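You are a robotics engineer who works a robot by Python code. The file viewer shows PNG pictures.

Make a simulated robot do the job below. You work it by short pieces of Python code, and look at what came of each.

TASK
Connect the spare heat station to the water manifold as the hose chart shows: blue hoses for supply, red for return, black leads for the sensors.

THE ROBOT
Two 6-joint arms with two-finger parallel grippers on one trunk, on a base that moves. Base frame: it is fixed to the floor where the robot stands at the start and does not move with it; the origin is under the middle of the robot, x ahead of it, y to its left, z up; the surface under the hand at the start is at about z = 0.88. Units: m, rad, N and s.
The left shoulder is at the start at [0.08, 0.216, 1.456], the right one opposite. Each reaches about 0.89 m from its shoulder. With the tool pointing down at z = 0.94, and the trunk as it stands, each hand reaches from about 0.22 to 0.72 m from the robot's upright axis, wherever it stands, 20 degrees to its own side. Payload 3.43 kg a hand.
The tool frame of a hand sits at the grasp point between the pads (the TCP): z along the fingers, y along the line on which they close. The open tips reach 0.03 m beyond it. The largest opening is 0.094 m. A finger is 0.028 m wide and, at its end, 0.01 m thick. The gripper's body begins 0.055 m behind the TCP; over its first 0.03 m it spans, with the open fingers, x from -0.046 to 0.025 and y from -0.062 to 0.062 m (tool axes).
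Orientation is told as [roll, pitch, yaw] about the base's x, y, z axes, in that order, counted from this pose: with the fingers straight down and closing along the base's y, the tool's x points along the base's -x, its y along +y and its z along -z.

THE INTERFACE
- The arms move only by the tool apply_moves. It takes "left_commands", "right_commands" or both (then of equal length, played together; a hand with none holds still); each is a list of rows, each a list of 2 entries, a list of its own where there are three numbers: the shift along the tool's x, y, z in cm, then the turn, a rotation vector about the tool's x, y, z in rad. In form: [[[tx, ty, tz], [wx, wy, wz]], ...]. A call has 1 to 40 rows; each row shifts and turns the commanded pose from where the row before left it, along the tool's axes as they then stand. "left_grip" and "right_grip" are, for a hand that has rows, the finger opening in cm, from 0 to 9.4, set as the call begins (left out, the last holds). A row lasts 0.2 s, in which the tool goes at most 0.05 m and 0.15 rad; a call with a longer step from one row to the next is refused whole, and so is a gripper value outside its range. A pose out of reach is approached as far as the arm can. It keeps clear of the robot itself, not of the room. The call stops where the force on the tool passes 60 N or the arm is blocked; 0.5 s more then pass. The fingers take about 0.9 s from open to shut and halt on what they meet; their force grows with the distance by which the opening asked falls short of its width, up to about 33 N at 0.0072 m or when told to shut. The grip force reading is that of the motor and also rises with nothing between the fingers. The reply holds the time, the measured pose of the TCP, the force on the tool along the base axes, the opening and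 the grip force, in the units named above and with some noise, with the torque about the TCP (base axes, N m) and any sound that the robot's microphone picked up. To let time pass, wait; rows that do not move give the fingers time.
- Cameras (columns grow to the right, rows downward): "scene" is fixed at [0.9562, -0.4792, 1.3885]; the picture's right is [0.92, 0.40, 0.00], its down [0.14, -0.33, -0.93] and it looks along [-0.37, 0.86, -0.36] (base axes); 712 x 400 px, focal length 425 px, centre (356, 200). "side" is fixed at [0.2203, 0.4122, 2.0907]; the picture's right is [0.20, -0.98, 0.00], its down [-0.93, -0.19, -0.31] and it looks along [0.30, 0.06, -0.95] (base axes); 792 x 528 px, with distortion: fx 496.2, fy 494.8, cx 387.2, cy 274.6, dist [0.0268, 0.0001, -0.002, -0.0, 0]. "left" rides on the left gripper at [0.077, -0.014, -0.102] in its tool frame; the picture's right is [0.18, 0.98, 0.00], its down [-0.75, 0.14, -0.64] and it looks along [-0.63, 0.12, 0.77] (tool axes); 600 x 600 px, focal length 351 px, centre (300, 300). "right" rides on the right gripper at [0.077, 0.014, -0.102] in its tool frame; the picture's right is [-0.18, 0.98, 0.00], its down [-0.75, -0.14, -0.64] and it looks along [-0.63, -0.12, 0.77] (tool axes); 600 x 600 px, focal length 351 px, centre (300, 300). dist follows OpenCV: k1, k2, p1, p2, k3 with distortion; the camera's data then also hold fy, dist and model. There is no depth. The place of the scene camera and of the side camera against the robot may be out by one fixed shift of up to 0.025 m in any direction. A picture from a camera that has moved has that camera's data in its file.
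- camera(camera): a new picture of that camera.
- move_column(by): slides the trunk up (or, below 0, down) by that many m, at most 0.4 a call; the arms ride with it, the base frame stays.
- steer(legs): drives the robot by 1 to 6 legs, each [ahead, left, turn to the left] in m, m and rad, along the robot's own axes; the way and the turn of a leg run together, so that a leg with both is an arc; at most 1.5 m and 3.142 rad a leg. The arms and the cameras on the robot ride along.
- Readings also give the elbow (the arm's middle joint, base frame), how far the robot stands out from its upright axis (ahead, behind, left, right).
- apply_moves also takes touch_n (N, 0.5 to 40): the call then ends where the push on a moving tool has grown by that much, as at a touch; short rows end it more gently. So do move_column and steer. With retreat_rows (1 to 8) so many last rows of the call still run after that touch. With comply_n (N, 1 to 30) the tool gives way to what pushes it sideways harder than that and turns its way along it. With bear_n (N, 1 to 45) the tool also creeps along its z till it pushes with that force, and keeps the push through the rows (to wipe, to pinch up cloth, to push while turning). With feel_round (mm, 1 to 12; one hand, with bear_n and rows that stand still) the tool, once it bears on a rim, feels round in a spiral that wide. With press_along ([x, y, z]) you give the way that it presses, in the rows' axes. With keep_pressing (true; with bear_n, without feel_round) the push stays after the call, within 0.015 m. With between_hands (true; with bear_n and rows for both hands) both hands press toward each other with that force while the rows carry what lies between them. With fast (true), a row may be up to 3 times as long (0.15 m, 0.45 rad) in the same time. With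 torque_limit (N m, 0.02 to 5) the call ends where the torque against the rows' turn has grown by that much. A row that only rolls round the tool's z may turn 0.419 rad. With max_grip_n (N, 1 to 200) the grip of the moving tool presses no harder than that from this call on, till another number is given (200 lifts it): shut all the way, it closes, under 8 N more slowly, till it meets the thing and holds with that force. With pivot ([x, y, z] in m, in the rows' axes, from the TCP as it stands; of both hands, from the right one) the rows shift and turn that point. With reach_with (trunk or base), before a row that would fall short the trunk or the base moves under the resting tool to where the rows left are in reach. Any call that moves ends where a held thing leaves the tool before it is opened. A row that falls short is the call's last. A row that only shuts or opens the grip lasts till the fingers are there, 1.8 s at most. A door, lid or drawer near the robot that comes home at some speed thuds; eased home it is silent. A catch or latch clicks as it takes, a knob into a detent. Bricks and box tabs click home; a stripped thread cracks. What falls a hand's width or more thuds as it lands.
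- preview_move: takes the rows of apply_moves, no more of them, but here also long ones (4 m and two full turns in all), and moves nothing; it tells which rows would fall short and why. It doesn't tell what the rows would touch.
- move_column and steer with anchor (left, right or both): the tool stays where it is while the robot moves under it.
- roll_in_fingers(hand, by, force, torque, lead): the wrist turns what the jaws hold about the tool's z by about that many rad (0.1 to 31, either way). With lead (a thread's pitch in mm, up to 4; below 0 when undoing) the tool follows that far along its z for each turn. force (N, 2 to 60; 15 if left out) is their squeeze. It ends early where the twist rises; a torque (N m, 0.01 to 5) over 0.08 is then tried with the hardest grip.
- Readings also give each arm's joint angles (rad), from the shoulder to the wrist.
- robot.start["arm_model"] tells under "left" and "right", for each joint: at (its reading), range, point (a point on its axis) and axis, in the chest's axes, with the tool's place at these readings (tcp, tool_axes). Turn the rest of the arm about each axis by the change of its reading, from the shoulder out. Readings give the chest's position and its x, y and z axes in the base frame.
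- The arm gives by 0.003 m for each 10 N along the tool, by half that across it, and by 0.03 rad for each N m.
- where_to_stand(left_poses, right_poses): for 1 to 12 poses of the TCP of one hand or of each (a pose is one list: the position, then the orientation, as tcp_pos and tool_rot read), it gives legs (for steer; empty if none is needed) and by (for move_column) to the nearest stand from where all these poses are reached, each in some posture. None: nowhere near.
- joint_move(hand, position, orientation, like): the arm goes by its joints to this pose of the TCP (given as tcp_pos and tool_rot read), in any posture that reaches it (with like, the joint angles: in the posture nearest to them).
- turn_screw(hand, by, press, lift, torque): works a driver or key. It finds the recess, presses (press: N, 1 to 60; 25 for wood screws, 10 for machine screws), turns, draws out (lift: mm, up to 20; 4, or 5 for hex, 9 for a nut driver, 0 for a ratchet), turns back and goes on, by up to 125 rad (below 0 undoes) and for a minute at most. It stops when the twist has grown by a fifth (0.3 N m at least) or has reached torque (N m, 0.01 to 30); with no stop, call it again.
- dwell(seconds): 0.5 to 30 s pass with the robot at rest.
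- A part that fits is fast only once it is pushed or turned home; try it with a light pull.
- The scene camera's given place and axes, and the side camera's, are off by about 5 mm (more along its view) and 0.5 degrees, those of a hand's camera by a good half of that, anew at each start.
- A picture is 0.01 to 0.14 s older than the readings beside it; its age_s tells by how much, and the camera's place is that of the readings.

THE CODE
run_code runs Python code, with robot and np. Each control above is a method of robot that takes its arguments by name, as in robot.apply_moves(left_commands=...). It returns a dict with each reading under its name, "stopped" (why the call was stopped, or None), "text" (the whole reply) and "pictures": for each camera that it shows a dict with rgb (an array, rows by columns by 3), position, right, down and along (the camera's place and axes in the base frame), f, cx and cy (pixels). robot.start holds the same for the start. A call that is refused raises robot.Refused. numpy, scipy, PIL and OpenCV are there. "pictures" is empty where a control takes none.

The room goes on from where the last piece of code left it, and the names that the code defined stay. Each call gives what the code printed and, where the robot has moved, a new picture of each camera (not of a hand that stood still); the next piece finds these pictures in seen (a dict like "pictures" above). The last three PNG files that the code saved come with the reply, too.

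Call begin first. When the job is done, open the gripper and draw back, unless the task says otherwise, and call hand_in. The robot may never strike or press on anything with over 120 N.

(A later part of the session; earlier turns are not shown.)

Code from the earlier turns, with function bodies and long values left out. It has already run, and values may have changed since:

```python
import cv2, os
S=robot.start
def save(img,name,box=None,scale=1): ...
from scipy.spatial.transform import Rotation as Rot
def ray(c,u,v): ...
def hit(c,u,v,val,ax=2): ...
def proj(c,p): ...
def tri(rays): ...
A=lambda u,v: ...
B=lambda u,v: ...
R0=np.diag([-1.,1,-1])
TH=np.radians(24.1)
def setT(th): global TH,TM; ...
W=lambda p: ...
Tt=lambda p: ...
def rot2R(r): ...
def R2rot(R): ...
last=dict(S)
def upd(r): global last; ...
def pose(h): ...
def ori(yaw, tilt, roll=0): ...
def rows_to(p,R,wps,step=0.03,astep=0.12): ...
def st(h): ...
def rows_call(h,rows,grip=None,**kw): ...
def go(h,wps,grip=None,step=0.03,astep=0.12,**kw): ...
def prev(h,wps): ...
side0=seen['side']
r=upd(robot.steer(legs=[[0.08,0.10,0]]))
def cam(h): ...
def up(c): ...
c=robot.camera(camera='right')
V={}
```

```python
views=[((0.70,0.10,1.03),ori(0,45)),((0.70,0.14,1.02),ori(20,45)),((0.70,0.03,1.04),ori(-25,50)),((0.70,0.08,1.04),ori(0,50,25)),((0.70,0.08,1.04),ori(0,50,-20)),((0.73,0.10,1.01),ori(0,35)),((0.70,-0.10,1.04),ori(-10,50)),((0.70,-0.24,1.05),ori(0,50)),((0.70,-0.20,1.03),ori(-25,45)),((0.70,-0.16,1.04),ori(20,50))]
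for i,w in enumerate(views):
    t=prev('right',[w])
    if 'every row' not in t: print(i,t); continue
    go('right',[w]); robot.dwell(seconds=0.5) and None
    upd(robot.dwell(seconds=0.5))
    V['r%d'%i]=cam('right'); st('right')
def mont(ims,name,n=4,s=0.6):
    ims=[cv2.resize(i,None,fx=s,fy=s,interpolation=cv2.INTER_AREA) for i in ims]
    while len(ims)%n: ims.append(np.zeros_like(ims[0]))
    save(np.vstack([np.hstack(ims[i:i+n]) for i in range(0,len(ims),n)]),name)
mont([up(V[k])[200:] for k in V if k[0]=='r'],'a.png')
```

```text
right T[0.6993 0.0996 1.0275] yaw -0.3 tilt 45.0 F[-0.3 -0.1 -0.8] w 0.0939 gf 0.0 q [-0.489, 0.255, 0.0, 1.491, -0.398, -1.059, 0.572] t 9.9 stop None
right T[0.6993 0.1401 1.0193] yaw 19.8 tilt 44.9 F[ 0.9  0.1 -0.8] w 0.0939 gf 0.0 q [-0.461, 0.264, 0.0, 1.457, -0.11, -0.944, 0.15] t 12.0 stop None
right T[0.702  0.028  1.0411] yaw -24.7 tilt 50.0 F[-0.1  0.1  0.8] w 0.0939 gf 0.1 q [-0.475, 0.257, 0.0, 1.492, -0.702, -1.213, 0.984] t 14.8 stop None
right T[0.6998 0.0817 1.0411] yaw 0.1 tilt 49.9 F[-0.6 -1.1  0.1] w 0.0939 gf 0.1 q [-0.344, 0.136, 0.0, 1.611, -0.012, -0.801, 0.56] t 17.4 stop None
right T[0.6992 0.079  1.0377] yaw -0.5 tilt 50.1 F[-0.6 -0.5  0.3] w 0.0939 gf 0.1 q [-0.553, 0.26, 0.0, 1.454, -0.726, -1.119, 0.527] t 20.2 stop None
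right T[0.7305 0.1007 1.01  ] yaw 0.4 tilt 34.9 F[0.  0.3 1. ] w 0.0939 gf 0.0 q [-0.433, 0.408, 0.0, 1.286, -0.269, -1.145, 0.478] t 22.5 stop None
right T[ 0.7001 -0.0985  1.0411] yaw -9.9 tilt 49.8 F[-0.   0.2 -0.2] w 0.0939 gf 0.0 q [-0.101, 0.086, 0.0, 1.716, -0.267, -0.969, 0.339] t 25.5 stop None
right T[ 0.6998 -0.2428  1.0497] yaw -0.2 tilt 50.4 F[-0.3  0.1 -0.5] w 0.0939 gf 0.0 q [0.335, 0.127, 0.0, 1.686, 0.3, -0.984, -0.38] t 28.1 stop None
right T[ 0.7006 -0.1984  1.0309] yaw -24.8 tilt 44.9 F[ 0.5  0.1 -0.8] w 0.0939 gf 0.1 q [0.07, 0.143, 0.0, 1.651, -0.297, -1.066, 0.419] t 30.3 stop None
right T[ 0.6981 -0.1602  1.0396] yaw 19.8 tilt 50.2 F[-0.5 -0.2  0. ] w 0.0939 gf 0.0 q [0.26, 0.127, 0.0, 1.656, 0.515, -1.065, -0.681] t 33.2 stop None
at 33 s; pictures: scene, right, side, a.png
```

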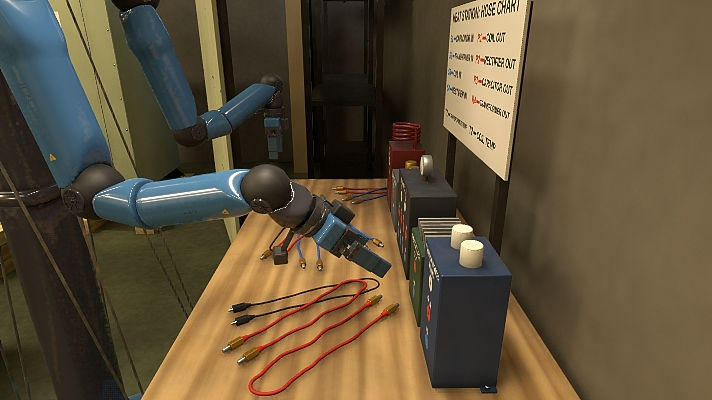

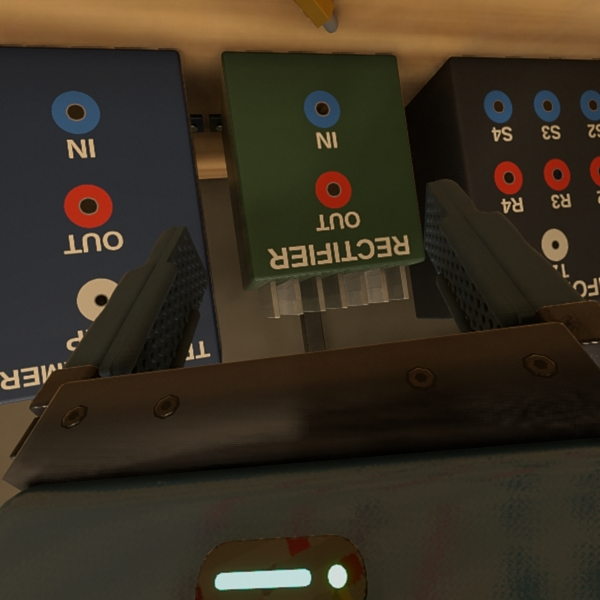

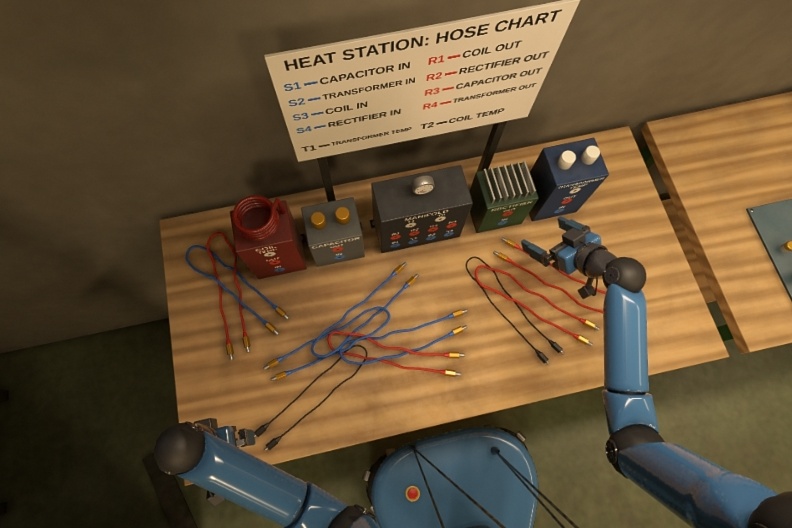

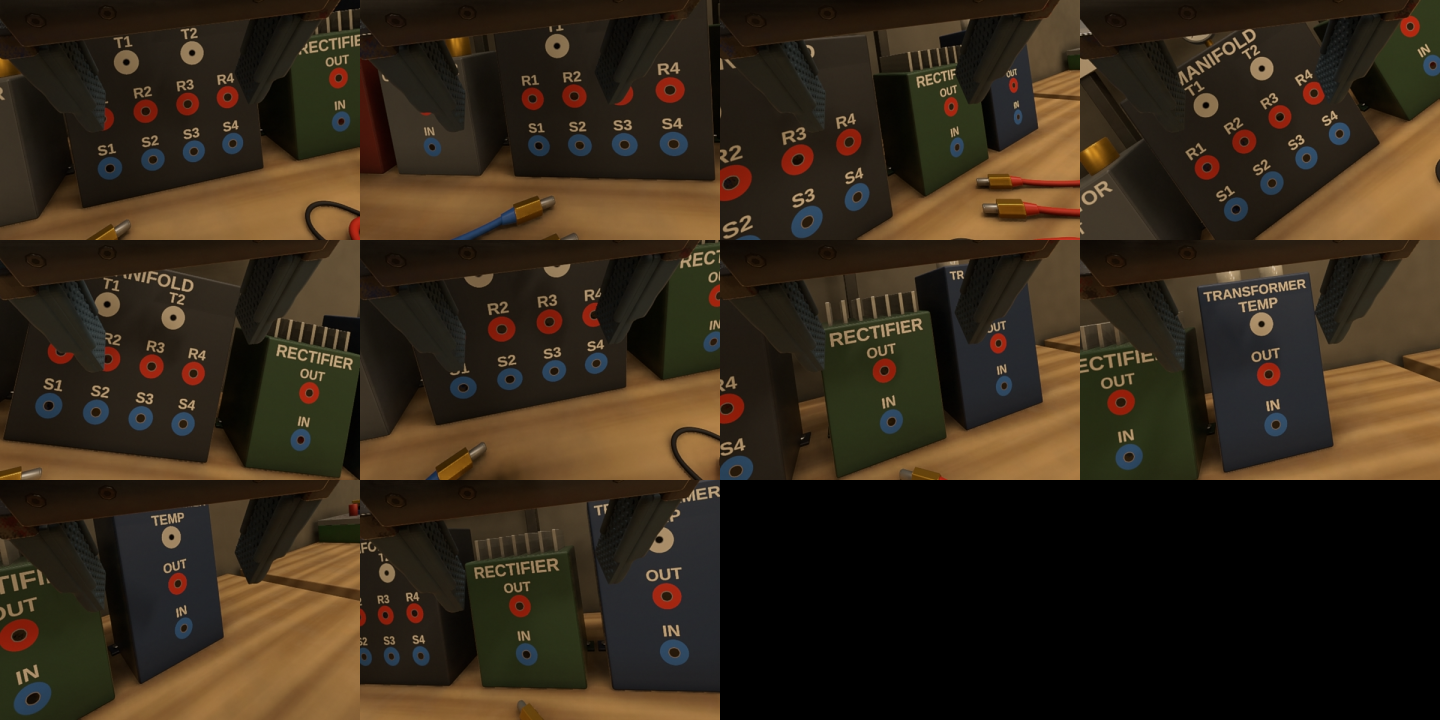

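```python
go('right',[((0.55,-0.25,1.10),ori(0,30))]); st('right')
go('left',[((0.55,0.52,1.08),ori(0,30))]); st('left')
views=[((0.70,0.46,1.05),ori(0,50)),((0.70,0.42,1.03),ori(25,45)),((0.70,0.38,1.04),ori(-22,50)),((0.70,0.32,1.04),ori(0,50,22)),((0.70,0.34,1.04),ori(0,50,-22)),((0.73,0.30,1.01),ori(0,35)),((0.70,0.22,1.04),ori(20,50)),((0.70,0.12,1.05),ori(0,50)),((0.70,0.12,1.03),ori(-22,45)),((0.70,0.08,1.04),ori(15,50))]
for i,w in enumerate(views):
    t=prev('left',[w])
    if 'every row' not in t: print(i,t); continue
    go('left',[w]); a=Tt(pose('left')[0])
    upd(robot.dwell(seconds=0.5))
    V['l%d'%i]=cam('left'); print(a,last['chest position']); st('left')
mont([up(V[k])[200:] for k in V if k[0]=='l'],'a.png')
```

```text
right T[ 0.5514 -0.2488  1.1008] yaw 0.2 tilt 29.7 F[ 0.7  1.5 -0.4] w 0.0939 gf 0.1 q [0.452, -0.01, 0.0, 2.175, 0.22, -1.684, -0.367] t 35.2 stop None
left T[0.5522 0.5182 1.0808] yaw 0.1 tilt 30.0 F[ 0.3 -0.3  0.3] w 0.0941 gf 0.0 q [0.6, 0.056, 0.0, 2.03, 0.29, -1.639, -0.52] t 36.9 stop None
SHORT 0.0044783986911420826 time_s: 38.6
left_tcp_pos: [0.4471, 0.7076, 1.0504]
left_tool_rot: [0.0, -0.871, 0.422]
left_force: [-0.4, 1.0, 1.0]
left_moment: [-0.01, -0.02, 0.02]
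left_width: 0.0941
left_gripper_force: 0.0
left_joint angles: [0.354, 0.148, 0.0, 1.663, 0.326, -1.0, -0.419]
left_elbow: [0.0797, 0.4177, 1.1437]
right_tcp_pos: [0.6047, -0.0016, 1.1007]
right_tool_rot: [0.003, -0.519, 0.422]
right_force: [-0.7, -0
[0.6971 0.4634 1.0504] [0.0323, 0.1258, 1.4947]
left T[0.6974 0.4633 1.0503] yaw 0.0 tilt 49.7 F[-0.1 -0.3 -0.9] w 0.0941 gf 0.0 q [0.354, 0.148, 0.0, 1.663, 0.326, -1.0, -0.419] t 39.1 stop None
[0.7005 0.42   1.0294] [0.0323, 0.1256, 1.4947]
left T[0.7005 0.4202 1.0293] yaw 24.8 tilt 45.5 F[0.  0.8 0.6] w 0.0941 gf 0.0 q [0.089, 0.155, 0.0, 1.632, -0.278, -1.04, 0.38] t 41.0 stop None
[0.6985 0.3777 1.0404] [0.0322, 0.1258, 1.4947]
left T[0.699  0.3776 1.0402] yaw -21.8 tilt 50.0 F[0.5 0.2 0. ] w 0.0941 gf 0.1 q [0.283, 0.157, 0.0, 1.623, 0.565, -1.101, -0.75] t 43.3 stop None
[0.7011 0.3196 1.0417] [0.0322, 0.1254, 1.4947]
left T[0.6998 0.3207 1.0401] yaw -0.2 tilt 49.8 F[ 0.9 -0.2 -0.5] w 0.0941 gf 0.0 q [-0.129, 0.087, 0.0, 1.682, -0.422, -0.93, 0.042] t 45.3 stop None
[0.7002 0.34   1.0407] [0.0322, 0.1259, 1.4947]
left T[0.7005 0.3402 1.0404] yaw -0.2 tilt 50.1 F[-1.6  0.2  0.1] w 0.0941 gf 0.1 q [0.176, 0.098, 0.0, 1.667, 0.483, -0.949, -0.12] t 47.7 stop None
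[0.7304 0.2996 1.0104] [0.0325, 0.1256, 1.4947]
left T[0.7302 0.2997 1.0103] yaw 0.0 tilt 35.0 F[ 0.4 -0.6 -0.4] w 0.0941 gf 0.2 q [-0.049, 0.278, 0.0, 1.48, -0.026, -1.147, 0.045] t 49.5 stop None
[0.7001 0.2214 1.0411] [0.032, 0.1258, 1.4947]
left T[0.7    0.2215 1.041 ] yaw 20.3 tilt 50.1 F[-1.3 -0.1 -0.4] w 0.0941 gf 0.0 q [-0.377, 0.183, 0.0, 1.59, -0.597, -1.119, 0.801] t 51.6 stop None
[0.6999 0.1182 1.0494] [0.0324, 0.1255, 1.4947]
left T[0.6979 0.1184 1.051 ] yaw -0.4 tilt 50.0 F[-0.1  0.4  0.1] w 0.0941 gf 0.0 q [-0.485, 0.213, 0.0, 1.58, -0.421, -1.018, 0.546] t 53.5 stop None
[0.7026 0.12   1.0275] [0.0321, 0.1255, 1.4947]
left T[0.7022 0.1198 1.0276] yaw -21.7 tilt 45.1 F[ 0.3  1.3 -0.4] w 0.0941 gf 0.1 q [-0.347, 0.218, 0.0, 1.543, 0.037, -0.976, -0.049] t 55.2 stop None
[0.7021 0.0808 1.0419] [0.033, 0.1257, 1.4939]
left T[0.702  0.0807 1.0405] yaw 14.9 tilt 49.8 F[-0.4  0.7  0.3] w 0.0941 gf 0.1 q [-0.627, 0.349, 0.0, 1.358, -0.698, -1.162, 0.981] t 57.2 stop None
at 57 s; pictures: scene, right, left, side, a.png
```

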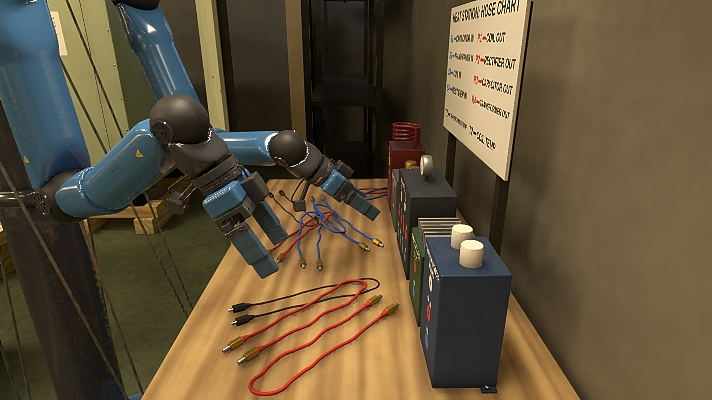

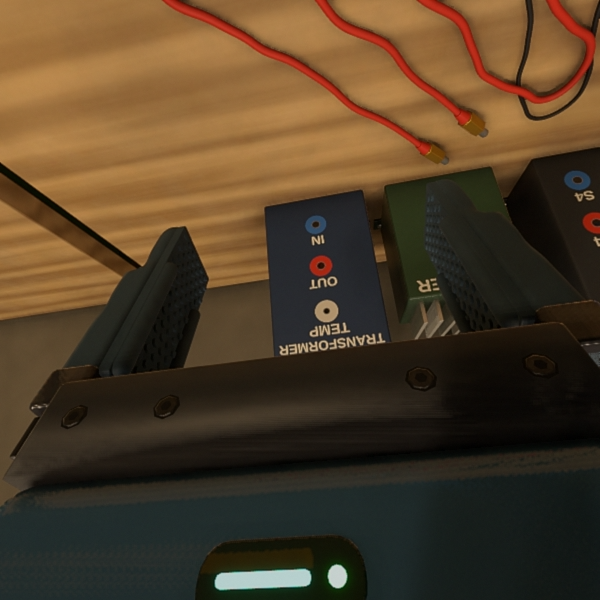

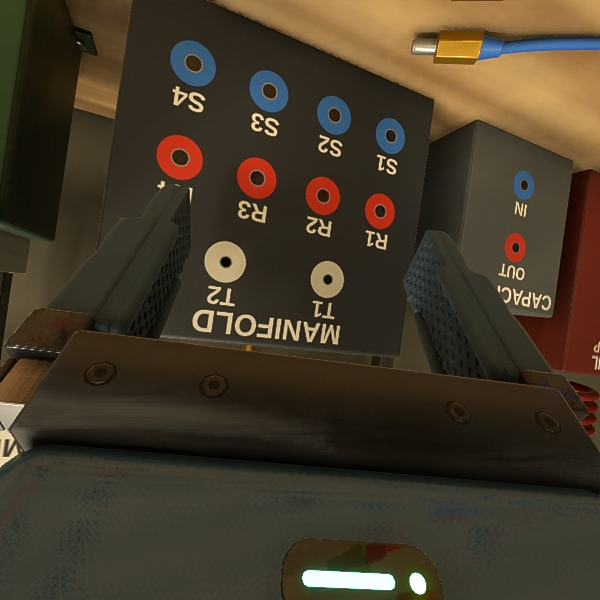

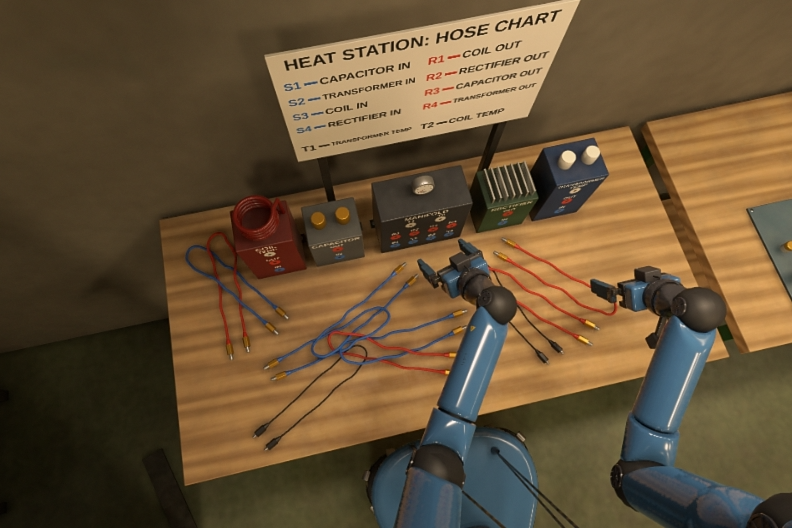

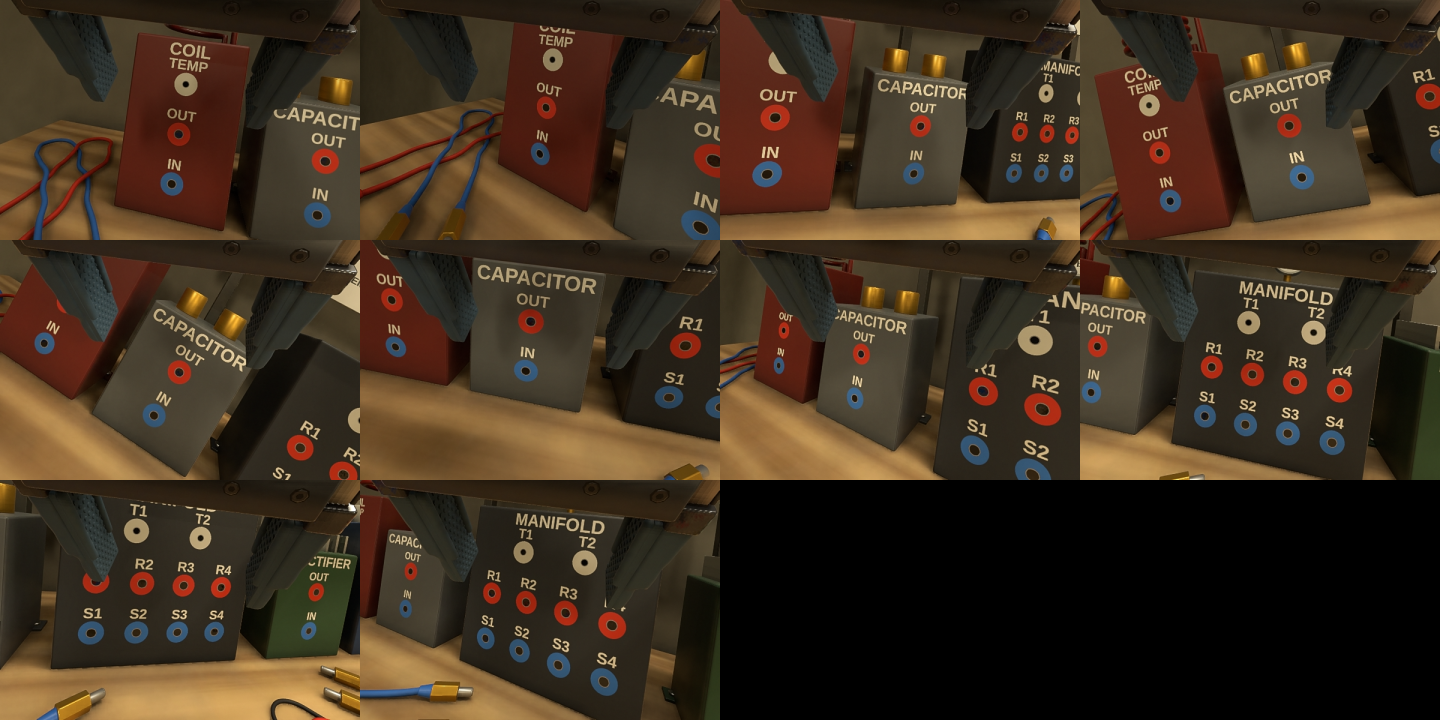

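```python
def hitU(c,u,v,U):
    o,d=ray(c,u,v); o=Tt(o); d=Tt(d); return o+d*(U-o[0])/d[0]
print(Tt(tri([ray(V['m1'],277,135),ray(V['l9'],256,178)])[0]))
def detect(c):
    im=c['rgb'].astype(float); g=im.max(2)
    out=[]
    R_,G_,B_=im[...,0],im[...,1],im[...,2]
    masks={'b':(B_>R_+15)&(B_>60),'r':(R_>2.9*G_)&(R_>110),'w':(G_>95)&(B_>55)&(R_>G_)&(R_<1.45*G_)&(B_>0.55*G_)}
    for k,m in masks.items():
        cs,hi=cv2.findContours(m.astype(np.uint8),cv2.RETR_CCOMP,cv2.CHAIN_APPROX_NONE)
        if hi is None: continue
        for i,cn in enumerate(cs):
            if hi[0][i][3]!=-1 or hi[0][i][2]==-1 or len(cn)<40: continue
            (x,y),(a,b),an=cv2.fitEllipse(cn)
            ar=cv2.contourArea(cn)
            if min(a,b)<13 or max(a,b)>80 or abs(ar/(np.pi*a*b/4)-1)>0.02 or y>330: continue
            pts=cn[:,0,:].astype(float)-[x,y]; t=np.radians(an)
            q=pts@np.array([[np.cos(t),-np.sin(t)],[np.sin(t),np.cos(t)]])
            rr=np.hypot(q[:,0]/(a/2),q[:,1]/(b/2))
            if np.abs(rr-1).max()*min(a,b)/2>1.3: continue
            # perspective-true centre: rectify on the panel plane
            P=np.array([hitU(c,u,v,0.81) for u,v in cn[:,0,:]])
            (cy_,cz_),(aa,bb),_=cv2.fitEllipse((P[:,1:]*1000).astype(np.float32))
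            if not(22<aa<32 and 22<bb<32): continue
            uv=proj(c,W([0.81,cy_/1000,cz_/1000]))
            out.append((k,uv,cy_/1000,cz_/1000,aa,bb))
    return out
D={k:detect(V[k]) for k in V}
for k in D: print(k,[(d[0],round(d[2],3),round(d[3],3),round(d[4],1)) for d in D[k]])
```

```text
[0.8055 0.0833 0.9696]
m1 [('b', -0.113, 0.91, 26.0), ('b', 0.035, 0.91, 26.2), ('b', 0.083, 0.91, 26.3), ('b', 0.131, 0.91, 26.0), ('b', 0.18, 0.91, 25.5), ('r', -0.113, 0.968, 24.3), ('r', 0.034, 0.968, 25.1), ('r', 0.083, 0.968, 25.2), ('r', 0.131, 0.968, 25.8), ('r', 0.18, 0.967, 25.7), ('w', 0.07, 1.026, 26.0), ('w', 0.144, 1.026, 25.7)]
r0 [('b', -0.113, 0.911, 25.6), ('b', 0.035, 0.91, 25.9), ('b', 0.083, 0.91, 25.8), ('b', 0.132, 0.91, 25.7), ('b', 0.18, 0.91, 25.4), ('r', -0.114, 0.968, 24.5), ('r', 0.035, 0.968, 25.6), ('r', 0.083, 0.968, 25.3), ('r', 0.132, 0.968, 25.1), ('w', 0.07, 1.026, 25.9), ('w', 0.144, 1.026, 25.6)]
r1 [('b', 0.18, 0.91, 25.4), ('b', 0.131, 0.91, 25.8), ('b', 0.082, 0.91, 26.1), ('b', 0.033, 0.91, 26.1), ('b', 0.331, 0.91, 26.3), ('r', 0.033, 0.969, 25.9), ('r', 0.131, 0.969, 25.5), ('r', 0.18, 0.968, 24.9), ('w', 0.143, 1.027, 25.8)]
r2 [('b', -0.265, 0.912, 26.1), ('b', -0.11, 0.911, 25.3), ('b', 0.037, 0.911, 25.9), ('b', 0.086, 0.911, 26.0), ('r', -0.11, 0.969, 23.8), ('r', 0.037, 0.968, 25.4), ('r', 0.086, 0.968, 25.7)]
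r3 [('b', 0.038, 0.913, 26.0), ('b', 0.087, 0.913, 26.2), ('b', 0.135, 0.913, 25.9), ('b', 0.184, 0.913, 25.7), ('r', 0.087, 0.971, 25.6), ('r', 0.135, 0.971, 25.6), ('r', 0.184, 0.971, 25.5), ('w', 0.074, 1.029, 26.0), ('w', 0.148, 1.029, 25.7)]
r4 [('b', 0.181, 0.909, 25.7), ('b', 0.132, 0.909, 26.2), ('b', 0.083, 0.909, 26.2), ('b', 0.035, 0.909, 26.1), ('b', -0.114, 0.909, 26.0), ('r', 0.083, 0.967, 25.7), ('r', 0.035, 0.967, 25.5), ('r', -0.114, 0.967, 24.6), ('w', 0.071, 1.025, 25.9)]
r5 [('b', 0.033, 0.91, 26.2), ('b', 0.082, 0.91, 26.3), ('b', 0.132, 0.91, 26.1), ('b', 0.181, 0.91, 25.8), ('r', 0.082, 0.968, 25.7), ('r', 0.131, 0.968, 25.9)]
r6 [('b', -0.262, 0.911, 26.1), ('b', -0.104, 0.911, 26.0), ('r', -0.262, 0.969, 24.6), ('r', -0.105, 0.969, 25.1)]
r7 [('b', -0.255, 0.91, 26.7), ('b', -0.095, 0.91, 26.3), ('r', -0.255, 0.968, 25.3), ('r', -0.095, 0.968, 25.5), ('w', -0.255, 1.027, 26.2)]
r8 [('b', -0.257, 0.912, 26.0), ('b', -0.099, 0.911, 26.2), ('r', -0.257, 0.97, 25.0), ('r', -0.099, 0.97, 25.5), ('w', -0.257, 1.028, 25.6)]
r9 [('b', 0.101, 0.908, 25.7), ('b', 0.052, 0.908, 25.9), ('b', -0.099, 0.909, 26.2), ('b', -0.259, 0.909, 26.5), ('r', -0.259, 0.967, 25.6), ('r', -0.099, 0.967, 25.5), ('r', 0.052, 0.967, 25.7), ('r', 0.101, 0.967, 25.4), ('w', 0.088, 1.026, 25.8)]
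l0 [('b', 0.466, 0.91, 25.6), ('b', 0.308, 0.91, 26.2), ('r', 0.466, 0.968, 25.7), ('r', 0.308, 0.968, 24.8), ('w', 0.466, 1.026, 25.8)]
l1 [('b', 0.469, 0.91, 25.3), ('r', 0.47, 0.969, 25.9), ('w', 0.47, 1.027, 25.8)]
l2 [('b', 0.069, 0.911, 26.1), ('b', 0.118, 0.911, 25.9), ('b', 0.166, 0.911, 25.5), ('b', 0.313, 0.911, 25.9), ('b', 0.47, 0.911, 25.5), ('r', 0.47, 0.969, 26.4), ('r', 0.313, 0.969, 24.2), ('r', 0.166, 0.969, 23.8), ('r', 0.118, 0.968, 23.7), ('r', 0.07, 0.968, 23.1), ('w', 0.13, 1.026, 25.5)]
l3 [('b', 0.318, 0.913, 26.4), ('b', 0.476, 0.913, 25.3), ('r', 0.317, 0.971, 24.5), ('r', 0.476, 0.971, 26.7), ('w', 0.476, 1.029, 25.9)]
l4 [('b', 0.47, 0.911, 25.2), ('b', 0.313, 0.911, 26.1), ('r', 0.313, 0.969, 24.6), ('r', 0.164, 0.969, 24.9)]
l5 [('b', 0.476, 0.912, 25.3), ('b', 0.317, 0.912, 26.4), ('b', 0.168, 0.912, 25.9), ('r', 0.476, 0.97, 26.3), ('r', 0.317, 0.97, 24.9), ('r', 0.168, 0.97, 25.3)]
l6 [('b', 0.481, 0.908, 24.9), ('b', 0.323, 0.909, 26.5), ('b', 0.174, 0.91, 26.2), ('r', 0.481, 0.967, 26.8), ('r', 0.323, 0.968, 24.1), ('r', 0.174, 0.968, 25.1), ('r', 0.125, 0.968, 25.2), ('w', 0.138, 1.027, 26.0)]
l7 [('b', 0.325, 0.911, 26.2), ('b', 0.177, 0.911, 26.1), ('b', 0.128, 0.911, 26.3), ('b', 0.08, 0.911, 26.3), ('b', 0.031, 0.911, 26.2), ('r', 0.325, 0.969, 24.3), ('r', 0.177, 0.969, 24.7), ('r', 0.128, 0.969, 25.0), ('r', 0.08, 0.969, 24.7), ('r', 0.031, 0.969, 24.9), ('w', 0.141, 1.027, 25.9), ('w', 0.067, 1.027, 25.8)]
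l8 [('b', -0.117, 0.911, 26.5), ('b', 0.031, 0.911, 26.0), ('b', 0.08, 0.911, 26.3), ('b', 0.128, 0.911, 26.2), ('b', 0.177, 0.911, 26.0), ('r', 0.128, 0.969, 24.9), ('r', 0.08, 0.969, 24.5), ('r', 0.031, 0.969, 24.5), ('r', -0.117, 0.969, 23.9), ('w', 0.141, 1.027, 25.8), ('w', 0.067, 1.027, 25.9)]
l9 [('b', 0.331, 0.91, 25.9), ('b', 0.182, 0.91, 26.0), ('b', 0.133, 0.91, 26.3), ('b', 0.084, 0.91, 26.3), ('b', 0.036, 0.91, 26.3), ('r', 0.331, 0.968, 23.7), ('r', 0.182, 0.968, 24.8), ('r', 0.133, 0.968, 25.0), ('r', 0.084, 0.969, 25.1), ('r', 0.036, 0.969, 25.1), ('w', 0.146, 1.027, 25.9), ('w', 0.072, 1.027, 26.0)]
at 57 s; pictures: none, as the robot has not moved
```

```python
from scipy.optimize import least_squares
init={}
for i,v in enumerate([0.178,0.131,0.084,0.037]):
    init['S%d'%(i+1)]=(v,0.911); init['R%d'%(i+1)]=(v,0.968)
init['T1']=(0.142,1.026); init['T2']=(0.071,1.026)
for n,v in dict(coil=0.468,cap=0.316,rec=-0.105,tr=-0.259).items():
    init[n+'I']=(v,0.911); init[n+'O']=(v,0.968)
init['coilT']=(0.468,1.026); init['trT']=(-0.259,1.026)
names=list(init)
obs=[]
for k in D:
    for d in D[k]:
        j=int(np.argmin([np.hypot(d[2]-init[n][0],d[3]-init[n][1]) for n in names]))
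        obs.append((k,j,d[1],{'b':1,'r':0.7,'w':1}[d[0]]))
def corr(c,x):
    # x: 3 shift + 3 rotation in camera axes
    Rc=np.array([c['right'],c['down'],c['along']]).T
    U_,_,Vt=np.linalg.svd(Rc); Rc=U_@Vt
    R2=Rc@Rot.from_rotvec(x[3:6]).as_matrix()
    return {**c,'position':c['position']+Rc@x[:3],'right':R2[:,0],'down':R2[:,1],'along':R2[:,2]}
keys=list(V)
def res(x):
    P=x[12:72].reshape(-1,3); e=x[72:].reshape(-1,6)
    C={k:corr(V[k],(x[:6] if V[k]['h']=='right' else x[6:12])+e[i]) for i,k in enumerate(keys)}
    r=[(proj(C[k],W(P[j]))-uv)*w/0.3 for k,j,uv,w in obs]
    return np.concatenate(r+[x[:12]/np.array(([0.003]*3+[0.006]*3)*2),(e/np.array([0.0003]*3+[0.001]*3)).ravel()])
x0=np.concatenate([np.zeros(12),np.array([[0.805,*init[n]] for n in names]).ravel(),np.zeros(6*len(keys))])
sol=least_squares(res,x0,x_scale=0.001,loss='soft_l1')
x=sol.x; print(x[:6],x[6:12],np.sqrt(np.mean(res(x)[:2*len(obs)]**2))*0.3)
cov=np.linalg.inv(sol.jac.T@sol.jac); print(np.sqrt(np.diag(cov))[:15])
for n,p in zip(names,x[12:72].reshape(-1,3)): print(n,p)
print(x[72:].reshape(-1,6)*1000)
```

```text
[-0.0018  0.0041  0.0045 -0.0032 -0.0063 -0.0017] [-0.0021  0.0016  0.0024 -0.0081 -0.0026 -0.0006] 0.06993791273527966
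[0.0005 0.0008 0.0005 0.0017 0.0013 0.0009 0.0005 0.0008 0.0005 0.0017 0.0013 0.001  0.0006 0.0004 0.0008]
S1 [0.8022 0.1725 0.9214]
R1 [0.8019 0.1726 0.9765]
S2 [0.8021 0.1264 0.9214]
R2 [0.802  0.1265 0.9765]
S3 [0.8021 0.0802 0.9215]
R3 [0.8019 0.0802 0.9766]
S4 [0.802  0.0341 0.9216]
R4 [0.8018 0.0341 0.9766]
T1 [0.8018 0.1384 1.0317]
T2 [0.8018 0.0683 1.0317]
coilI [0.8028 0.4638 0.921 ]
coilO [0.8025 0.4639 0.9762]
capI [0.8021 0.3135 0.9215]
capO [0.8019 0.3135 0.9765]
recI [ 0.8019 -0.1073  0.9218]
recO [ 0.8018 -0.1072  0.9769]
trI [ 0.8021 -0.2582  0.9216]
trO [ 0.802  -0.2581  0.9768]
coilT [0.8022 0.4638 1.0316]
trT [ 0.802  -0.258   1.0323]
[[ 0.3877 -0.4166  0.2129  0.3171  1.4593  0.275 ]
 [ 0.0649  0.4993 -0.3843 -0.3831  0.1733  0.4808]
 [-0.1754  0.0445 -0.0535 -0.1828 -0.7733  0.1627]
 [ 0.033   0.2569 -0.293  -0.0788 -0.2106  0.2742]
 [-0.6431  0.0291  0.271  -0.4457 -0.7429 -0.4895]
 [-0.6265  0.0033  0.1612 -0.1848 -0.9754 -0.4268]
 [ 0.2563 -0.1273 -0.0804  0.3687  0.6472  0.0781]
 [ 0.1675 -0.2846 -0.1022  0.7273  0.641  -0.1241]
 [ 0.0185 -0.0794 -0.0181  0.2166 -0.0883  0.1868]
 [-0.104  -0.1424  0.2294  0.225  -0.519   0.1341]
 [ 0.0867  0.5989  0.0171 -0.6434  0.5208 -0.765 ]
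 [ 0.1206  0.2103  0.5302 -1.3358  0.7994 -0.1318]
 [ 0.2812 -0.0436  0.0197  0.0753  0.666   0.2273]
 [-0.5745  0.1944 -0.0586 -0.1848 -0.7042 -0.108 ]
 [-0.2882 -0.6019  0.0522  0.7833 -0.847  -0.6546]
 [ 0.241  -0.1176  0.0901  0.2005  0.5594  0.0368]
 [ 0.0936 -0.7115 -0.5051  1.1376  0.4208  0.1936]
 [-0.2018  0.4427 -0.1534 -0.8774 -0.5652  0.1406]
 [ 1.0835 -0.125   0.015   0.3888  0.2037  1.0865]
 [ 0.0014  0.1905  0.1149 -0.5185 -0.0387  0.1843]
 [-0.5287  0.0858 -0.0718 -0.0335 -0.691  -1.0842]]
at 57 s; pictures: none, as the robot has not moved
```

```python
CX={'right':x[:6].copy(),'left':x[6:12].copy()}
SK={n:p.copy() for n,p in zip(names,x[12:72].reshape(-1,3))}
def cam(h):
    c=robot.camera(camera=h)
    p=dict(c['pictures'][h])
    if h in('left','right'):
        p=corr(p,CX[h]); p['tp'],p['tR']=pose(h); p['h']=h
    return p
def ortho(c,u0,u1,v0,v1,z=0.885,res=0.001):
    # top view, table frame: up = +u, left = +v
    us=np.arange(u1,u0,-res); vs=np.arange(v1,v0,-res)
    VV,UU=np.meshgrid(vs,us)
    P=np.stack([UU,VV,np.full_like(UU,z)],-1)@TM.T
    q=P-c['position']; dz=q@c['along']
    x=q@c['right']/dz; y=q@c['down']/dz
    if 'dist' in c:
        k1,k2,p1,p2,k3=c['dist']; r2=x*x+y*y; s=1+k1*r2+k2*r2*r2
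        x,y=x*s+2*p1*x*y+p2*(r2+2*x*x), y*s+p1*(r2+2*y*y)+2*p2*x*y
    mx=(c['cx']+c['f']*x).astype(np.float32); my=(c['cy']+c.get('fy',c['f'])*y).astype(np.float32)
    mx[dz<0]=-10
    return cv2.remap(c['rgb'],mx,my,cv2.INTER_CUBIC)
def grid(im,u1,v1,res,step=0.05):
    im=im.copy(); H,Wd=im.shape[:2]
    for u in np.arange(np.floor(u1/step)*step,u1-H*res,-step):
        y=int(round((u1-u)/res)); cv2.putText(im,'%.2f'%u,(2,y+4),0,0.45,(255,255,255),1); 
        for v in np.arange(np.floor(v1/step)*step,v1-Wd*res,-step):
            xx=int(round((v1-v)/res)); cv2.drawMarker(im,(xx,y),(255,255,255),cv2.MARKER_CROSS,5,1)
    for v in np.arange(np.floor(v1/step)*step,v1-Wd*res,-step):
        xx=int(round((v1-v)/res)); cv2.putText(im,'%.2f'%v,(xx-16,12),0,0.45,(255,255,255),1)
    return im
w=[((0.62,0.25,1.06),ori(0,20)),((0.58,0.36,1.04),ori(0,-8))]
print(prev('left',w))
go('left',w); st('left')
c=cam('left'); V['p1']=c
save(up(c),'a.png',(0,220,600,600),2.5)
```

```text
left hand would fall short: row 2 (row 2: joint 5 at its end (1 is at the shoulder); short by 0.026 m and 0.122 rad; no clear posture reaches the last pose from here; it does with the base -0.071 m ahead and 0.071 to the left; it does with the tool turned by [0.244, -0.087, -0.017] rad about the base axes; with reach_with the robot looks for a place from which the rows are in reach)
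SHORT 0.024879566320449426 time_s: 60.1
left_tcp_pos: [0.3997, 0.5476, 1.0416]
left_tool_rot: [-0.001, 0.028, 0.42]
left_force: [-0.4, 0.4, 0.2]
left_moment: [-0.01, 0.0, 0.0]
left_width: 0.0941
left_gripper_force: 0.0
left_joint angles: [0.035, 0.26, 0.0, 1.721, 0.002, -2.011, -0.044]
left_elbow: [0.1309, 0.4155, 1.1532]
left hand out of reach, approached as far as the arm can: row 12 (row 12: joint 5 at its end (1 is at t
left T[0.5885 0.3367 1.0416] yaw -0.0 tilt -1.6 F[-0.2  0.5  0.2] w 0.0941 gf 0.0 q [0.035, 0.26, 0.0, 1.721, 0.002, -2.011, -0.044] t 60.1 stop None
at 60 s; pictures: scene, left, side, a.png
```

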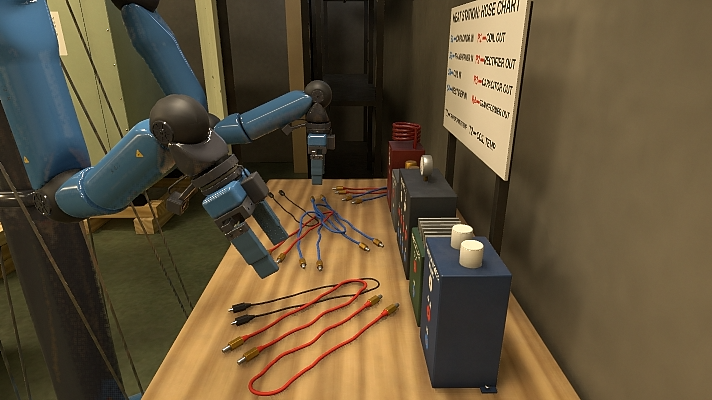

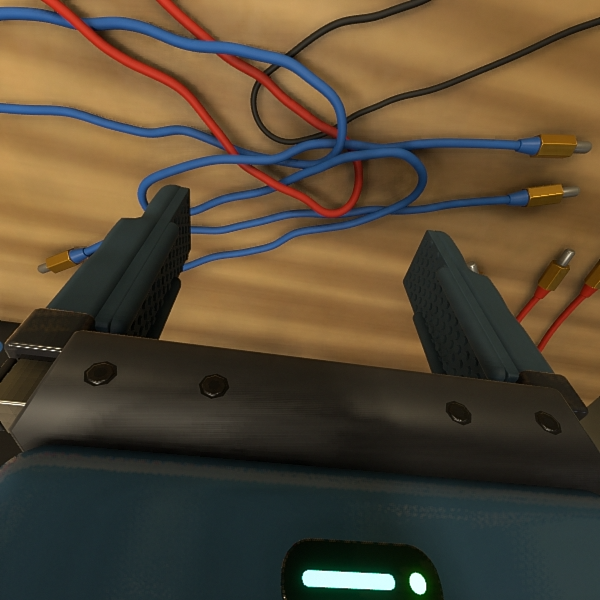

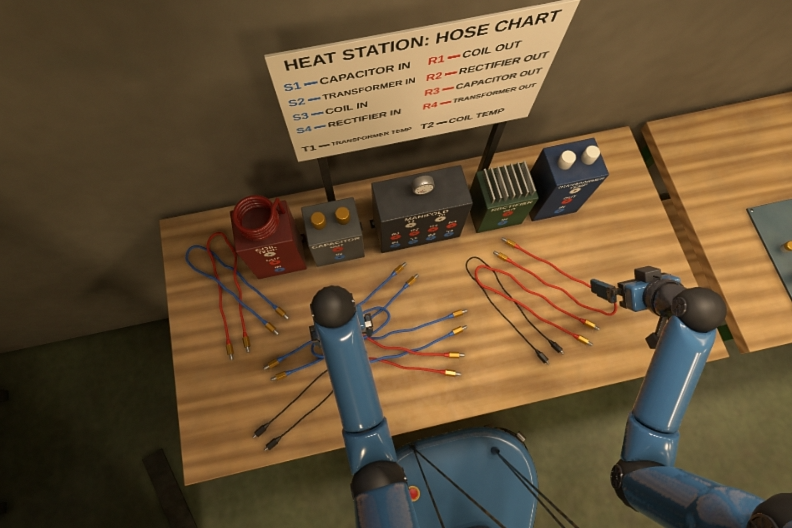

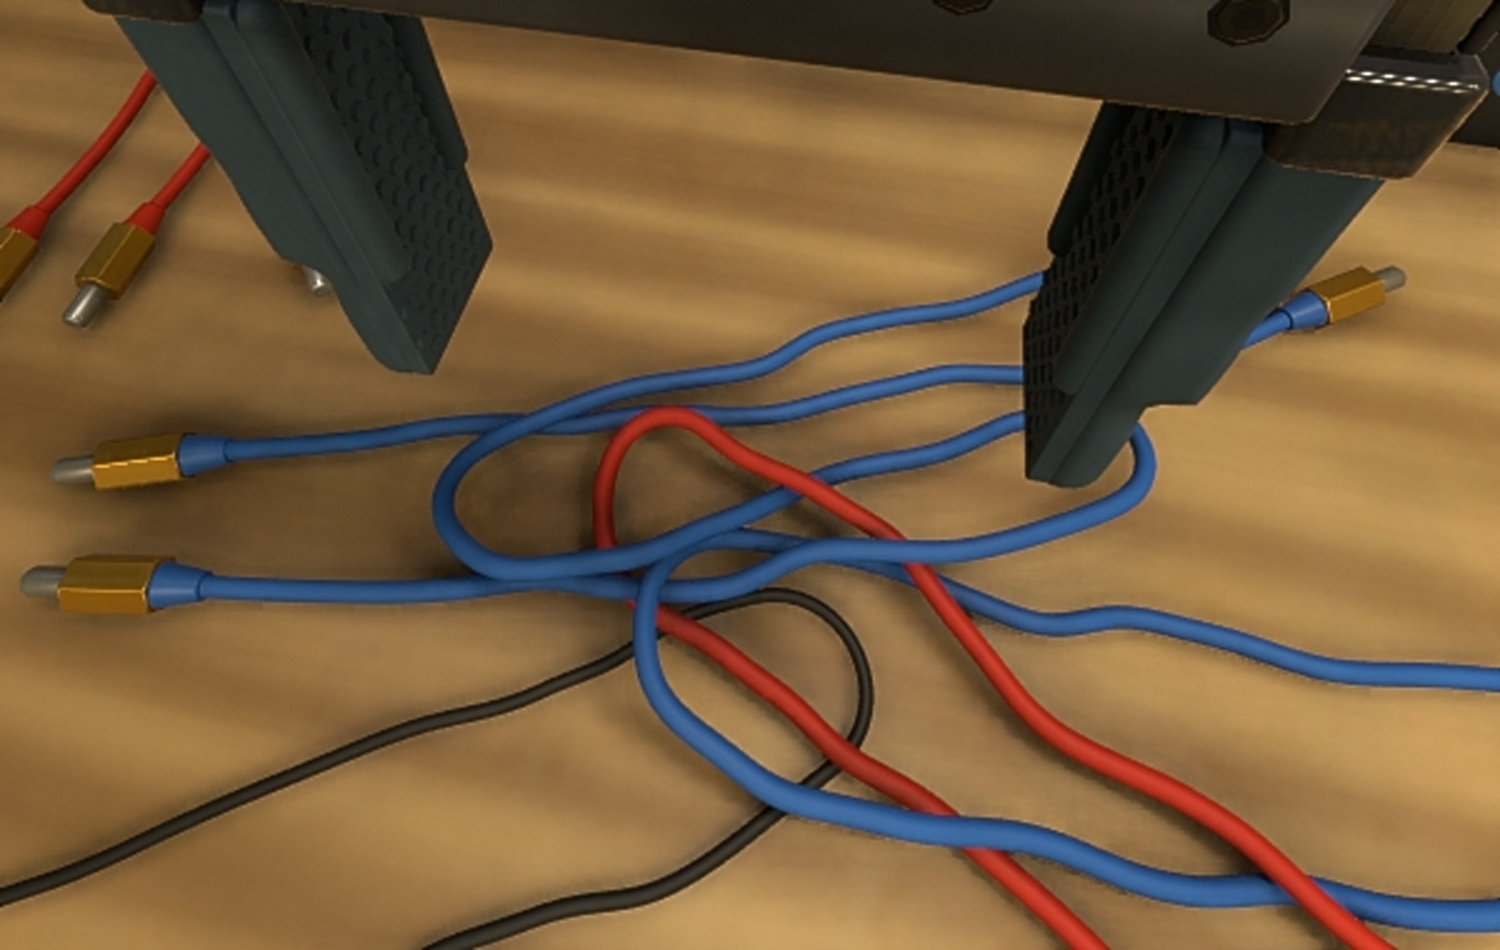

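```python
VC={k:(corr(V[k],CX[V[k]['h']]) if k!='p1' else V[k]) for k in V}
print(hitU(VC['l9'],433,99,0.802),hitU(VC['m1'],143,21,0.802),hitU(VC['r9'],222,52,0.802),hitU(VC['r9'],395,54,0.802))
def crop(c,P,half=60,s=5):
    u,v=proj(c,W(P)); 
    M=np.array([[s,0,-(u-half)*s],[0,s,-(v-half)*s]],float)
    im=cv2.warpAffine(c['rgb'],M,(2*half*s,2*half*s),flags=cv2.INTER_CUBIC)
    return im,(u-half,v-half)
ims=[]
for k in ['l9','r1','l8']:
    im,o=crop(VC[k],[0.748,0.166,0.885],60,4); ims.append(im); print(k,o)
save(np.hstack(ims),'a.png')
ims=[grid(ortho(VC[k],0.70,0.80,0.12,0.22,0.885,0.0002),0.80,0.22,0.0002,0.01) for k in ['l9','r1','l8']]
save(np.hstack(ims),'b.png')
```

```text
[0.802  0.2064 0.8829] [ 0.802  -0.0008  0.8838] [ 0.802  -0.1689  0.8831] [ 0.802  -0.0467  0.8819]
l9 (np.float64(385.16235505291127), np.float64(-26.73264164050613))
r1 (np.float64(241.8196110084694), np.float64(-19.021718495223922))
l8 (np.float64(397.9861257082356), np.float64(-46.374474760833834))
at 60 s; pictures: a.png, b.png
```

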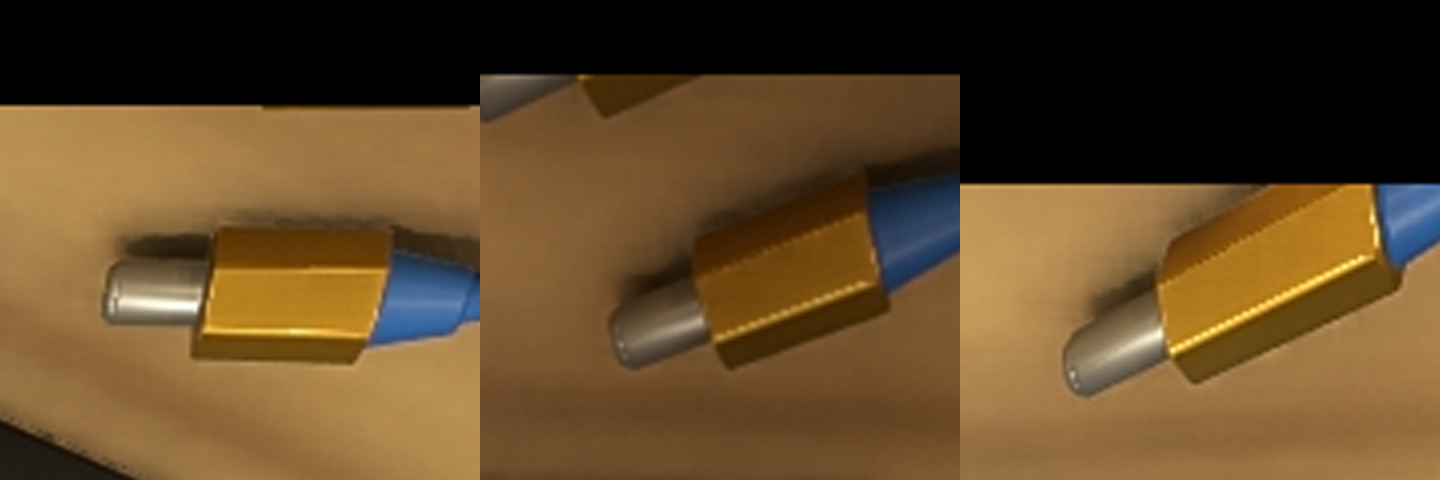

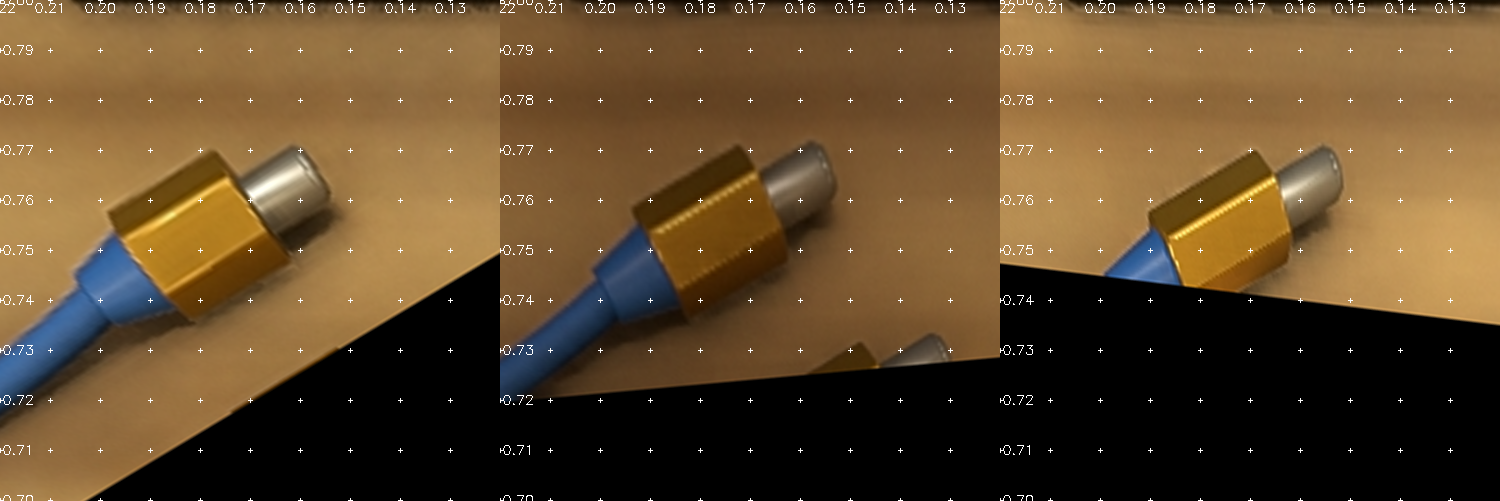

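```python
O={'l9':(385.16,-26.73,0),'r1':(241.82,-19.02,480),'l8':(397.99,-46.37,960)}
def rr(k,u,v): o=O[k]; return ray(VC[k],o[0]+(u-o[2])/4,o[1]+v/4)
pts={'f0':[('l9',218,229),('r1',698,236),('l8',1170,241)],'f1':[('l9',211,268),('r1',694,267),('l8',1157,285)],'f2':[('l9',201,328),('r1',713,343),('l8',1171,354)],'f3':[('l9',192,358),('r1',728,370),('l8',1192,384)],'r2':[('l9',374,333),('r1',880,287),('l8',1377,256)],'r3':[('l9',358,363),('r1',889,309),('l8',1399,288)],'tip':[('l9',107,292),('r1',619,340),('l8',1073,372)]}
PP={}
for n,l in pts.items():
    p,e=tri([rr(*a) for a in l]); PP[n]=Tt(p); print(n,Tt(p),np.array(e)*1000)
print(np.linalg.norm(PP['f0']-PP['f3']),np.linalg.norm(PP['f2']-PP['r2']),np.linalg.norm(PP['f3']-PP['r3']),np.linalg.norm((PP['f0']+PP['f3'])/2-PP['tip']))
# camera in tool frame
CT={}
for h in('left','right'):
    L=[(c['tR'].T@(c['position']-c['tp']),c['tR'].T@np.array([c['right'],c['down'],c['along']]).T) for c in VC.values() if c['h']==h]
    p=np.mean([a for a,b in L],0); Rm=Rot.from_matrix([b for a,b in L]).mean().as_matrix()
    CT[h]=dict(position=p,right=Rm[:,0],down=Rm[:,1],along=Rm[:,2],f=351.1,cx=300.,cy=300.)
    print(h,p,np.std([a for a,b in L],0))
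ims=[]
for h,k in(('left','l7'),('right','m1')):
    im=cv2.resize(np.clip(VC[k]['rgb'][160:340,130:490]*1.8,0,255).astype(np.uint8),None,fx=4,fy=4,interpolation=cv2.INTER_CUBIC)
    for sx in(-1,1):
        for sy in(-1,1):
            u,v=proj(CT[h],[0.014*sx,0.047*sy,0.03]); cv2.drawMarker(im,(int((u-130+.5)*4),int((v-160+.5)*4)),(255,255,0),cv2.MARKER_CROSS,12,1)
    ims.append(im)
save(np.vstack(ims),'a.png')
```

```text
f0 [0.7489 0.1629 0.884 ] [0.2352 0.3907 0.2433]
f1 [0.7477 0.1616 0.8905] [0.4937 0.7135 0.2231]
f2 [0.7519 0.1643 0.8964] [0.2784 0.3519 0.0741]
f3 [0.7572 0.1676 0.8962] [0.0622 0.2014 0.1458]
r2 [0.7389 0.1838 0.8979] [0.716  0.6982 0.0437]
r3 [0.7449 0.1875 0.8965] [0.0984 0.1348 0.0777]
tip [0.7602 0.1532 0.8902] [0.1232 0.1798 0.2253]
0.015548698950201391 0.023470862451789545 0.023407066645726667 0.01407143134169275
left [ 0.074  -0.0155 -0.1011] [0.0009 0.0008 0.0007]
right [ 0.0722  0.0118 -0.1015] [0.0007 0.0009 0.0009]
at 60 s; pictures: a.png
```

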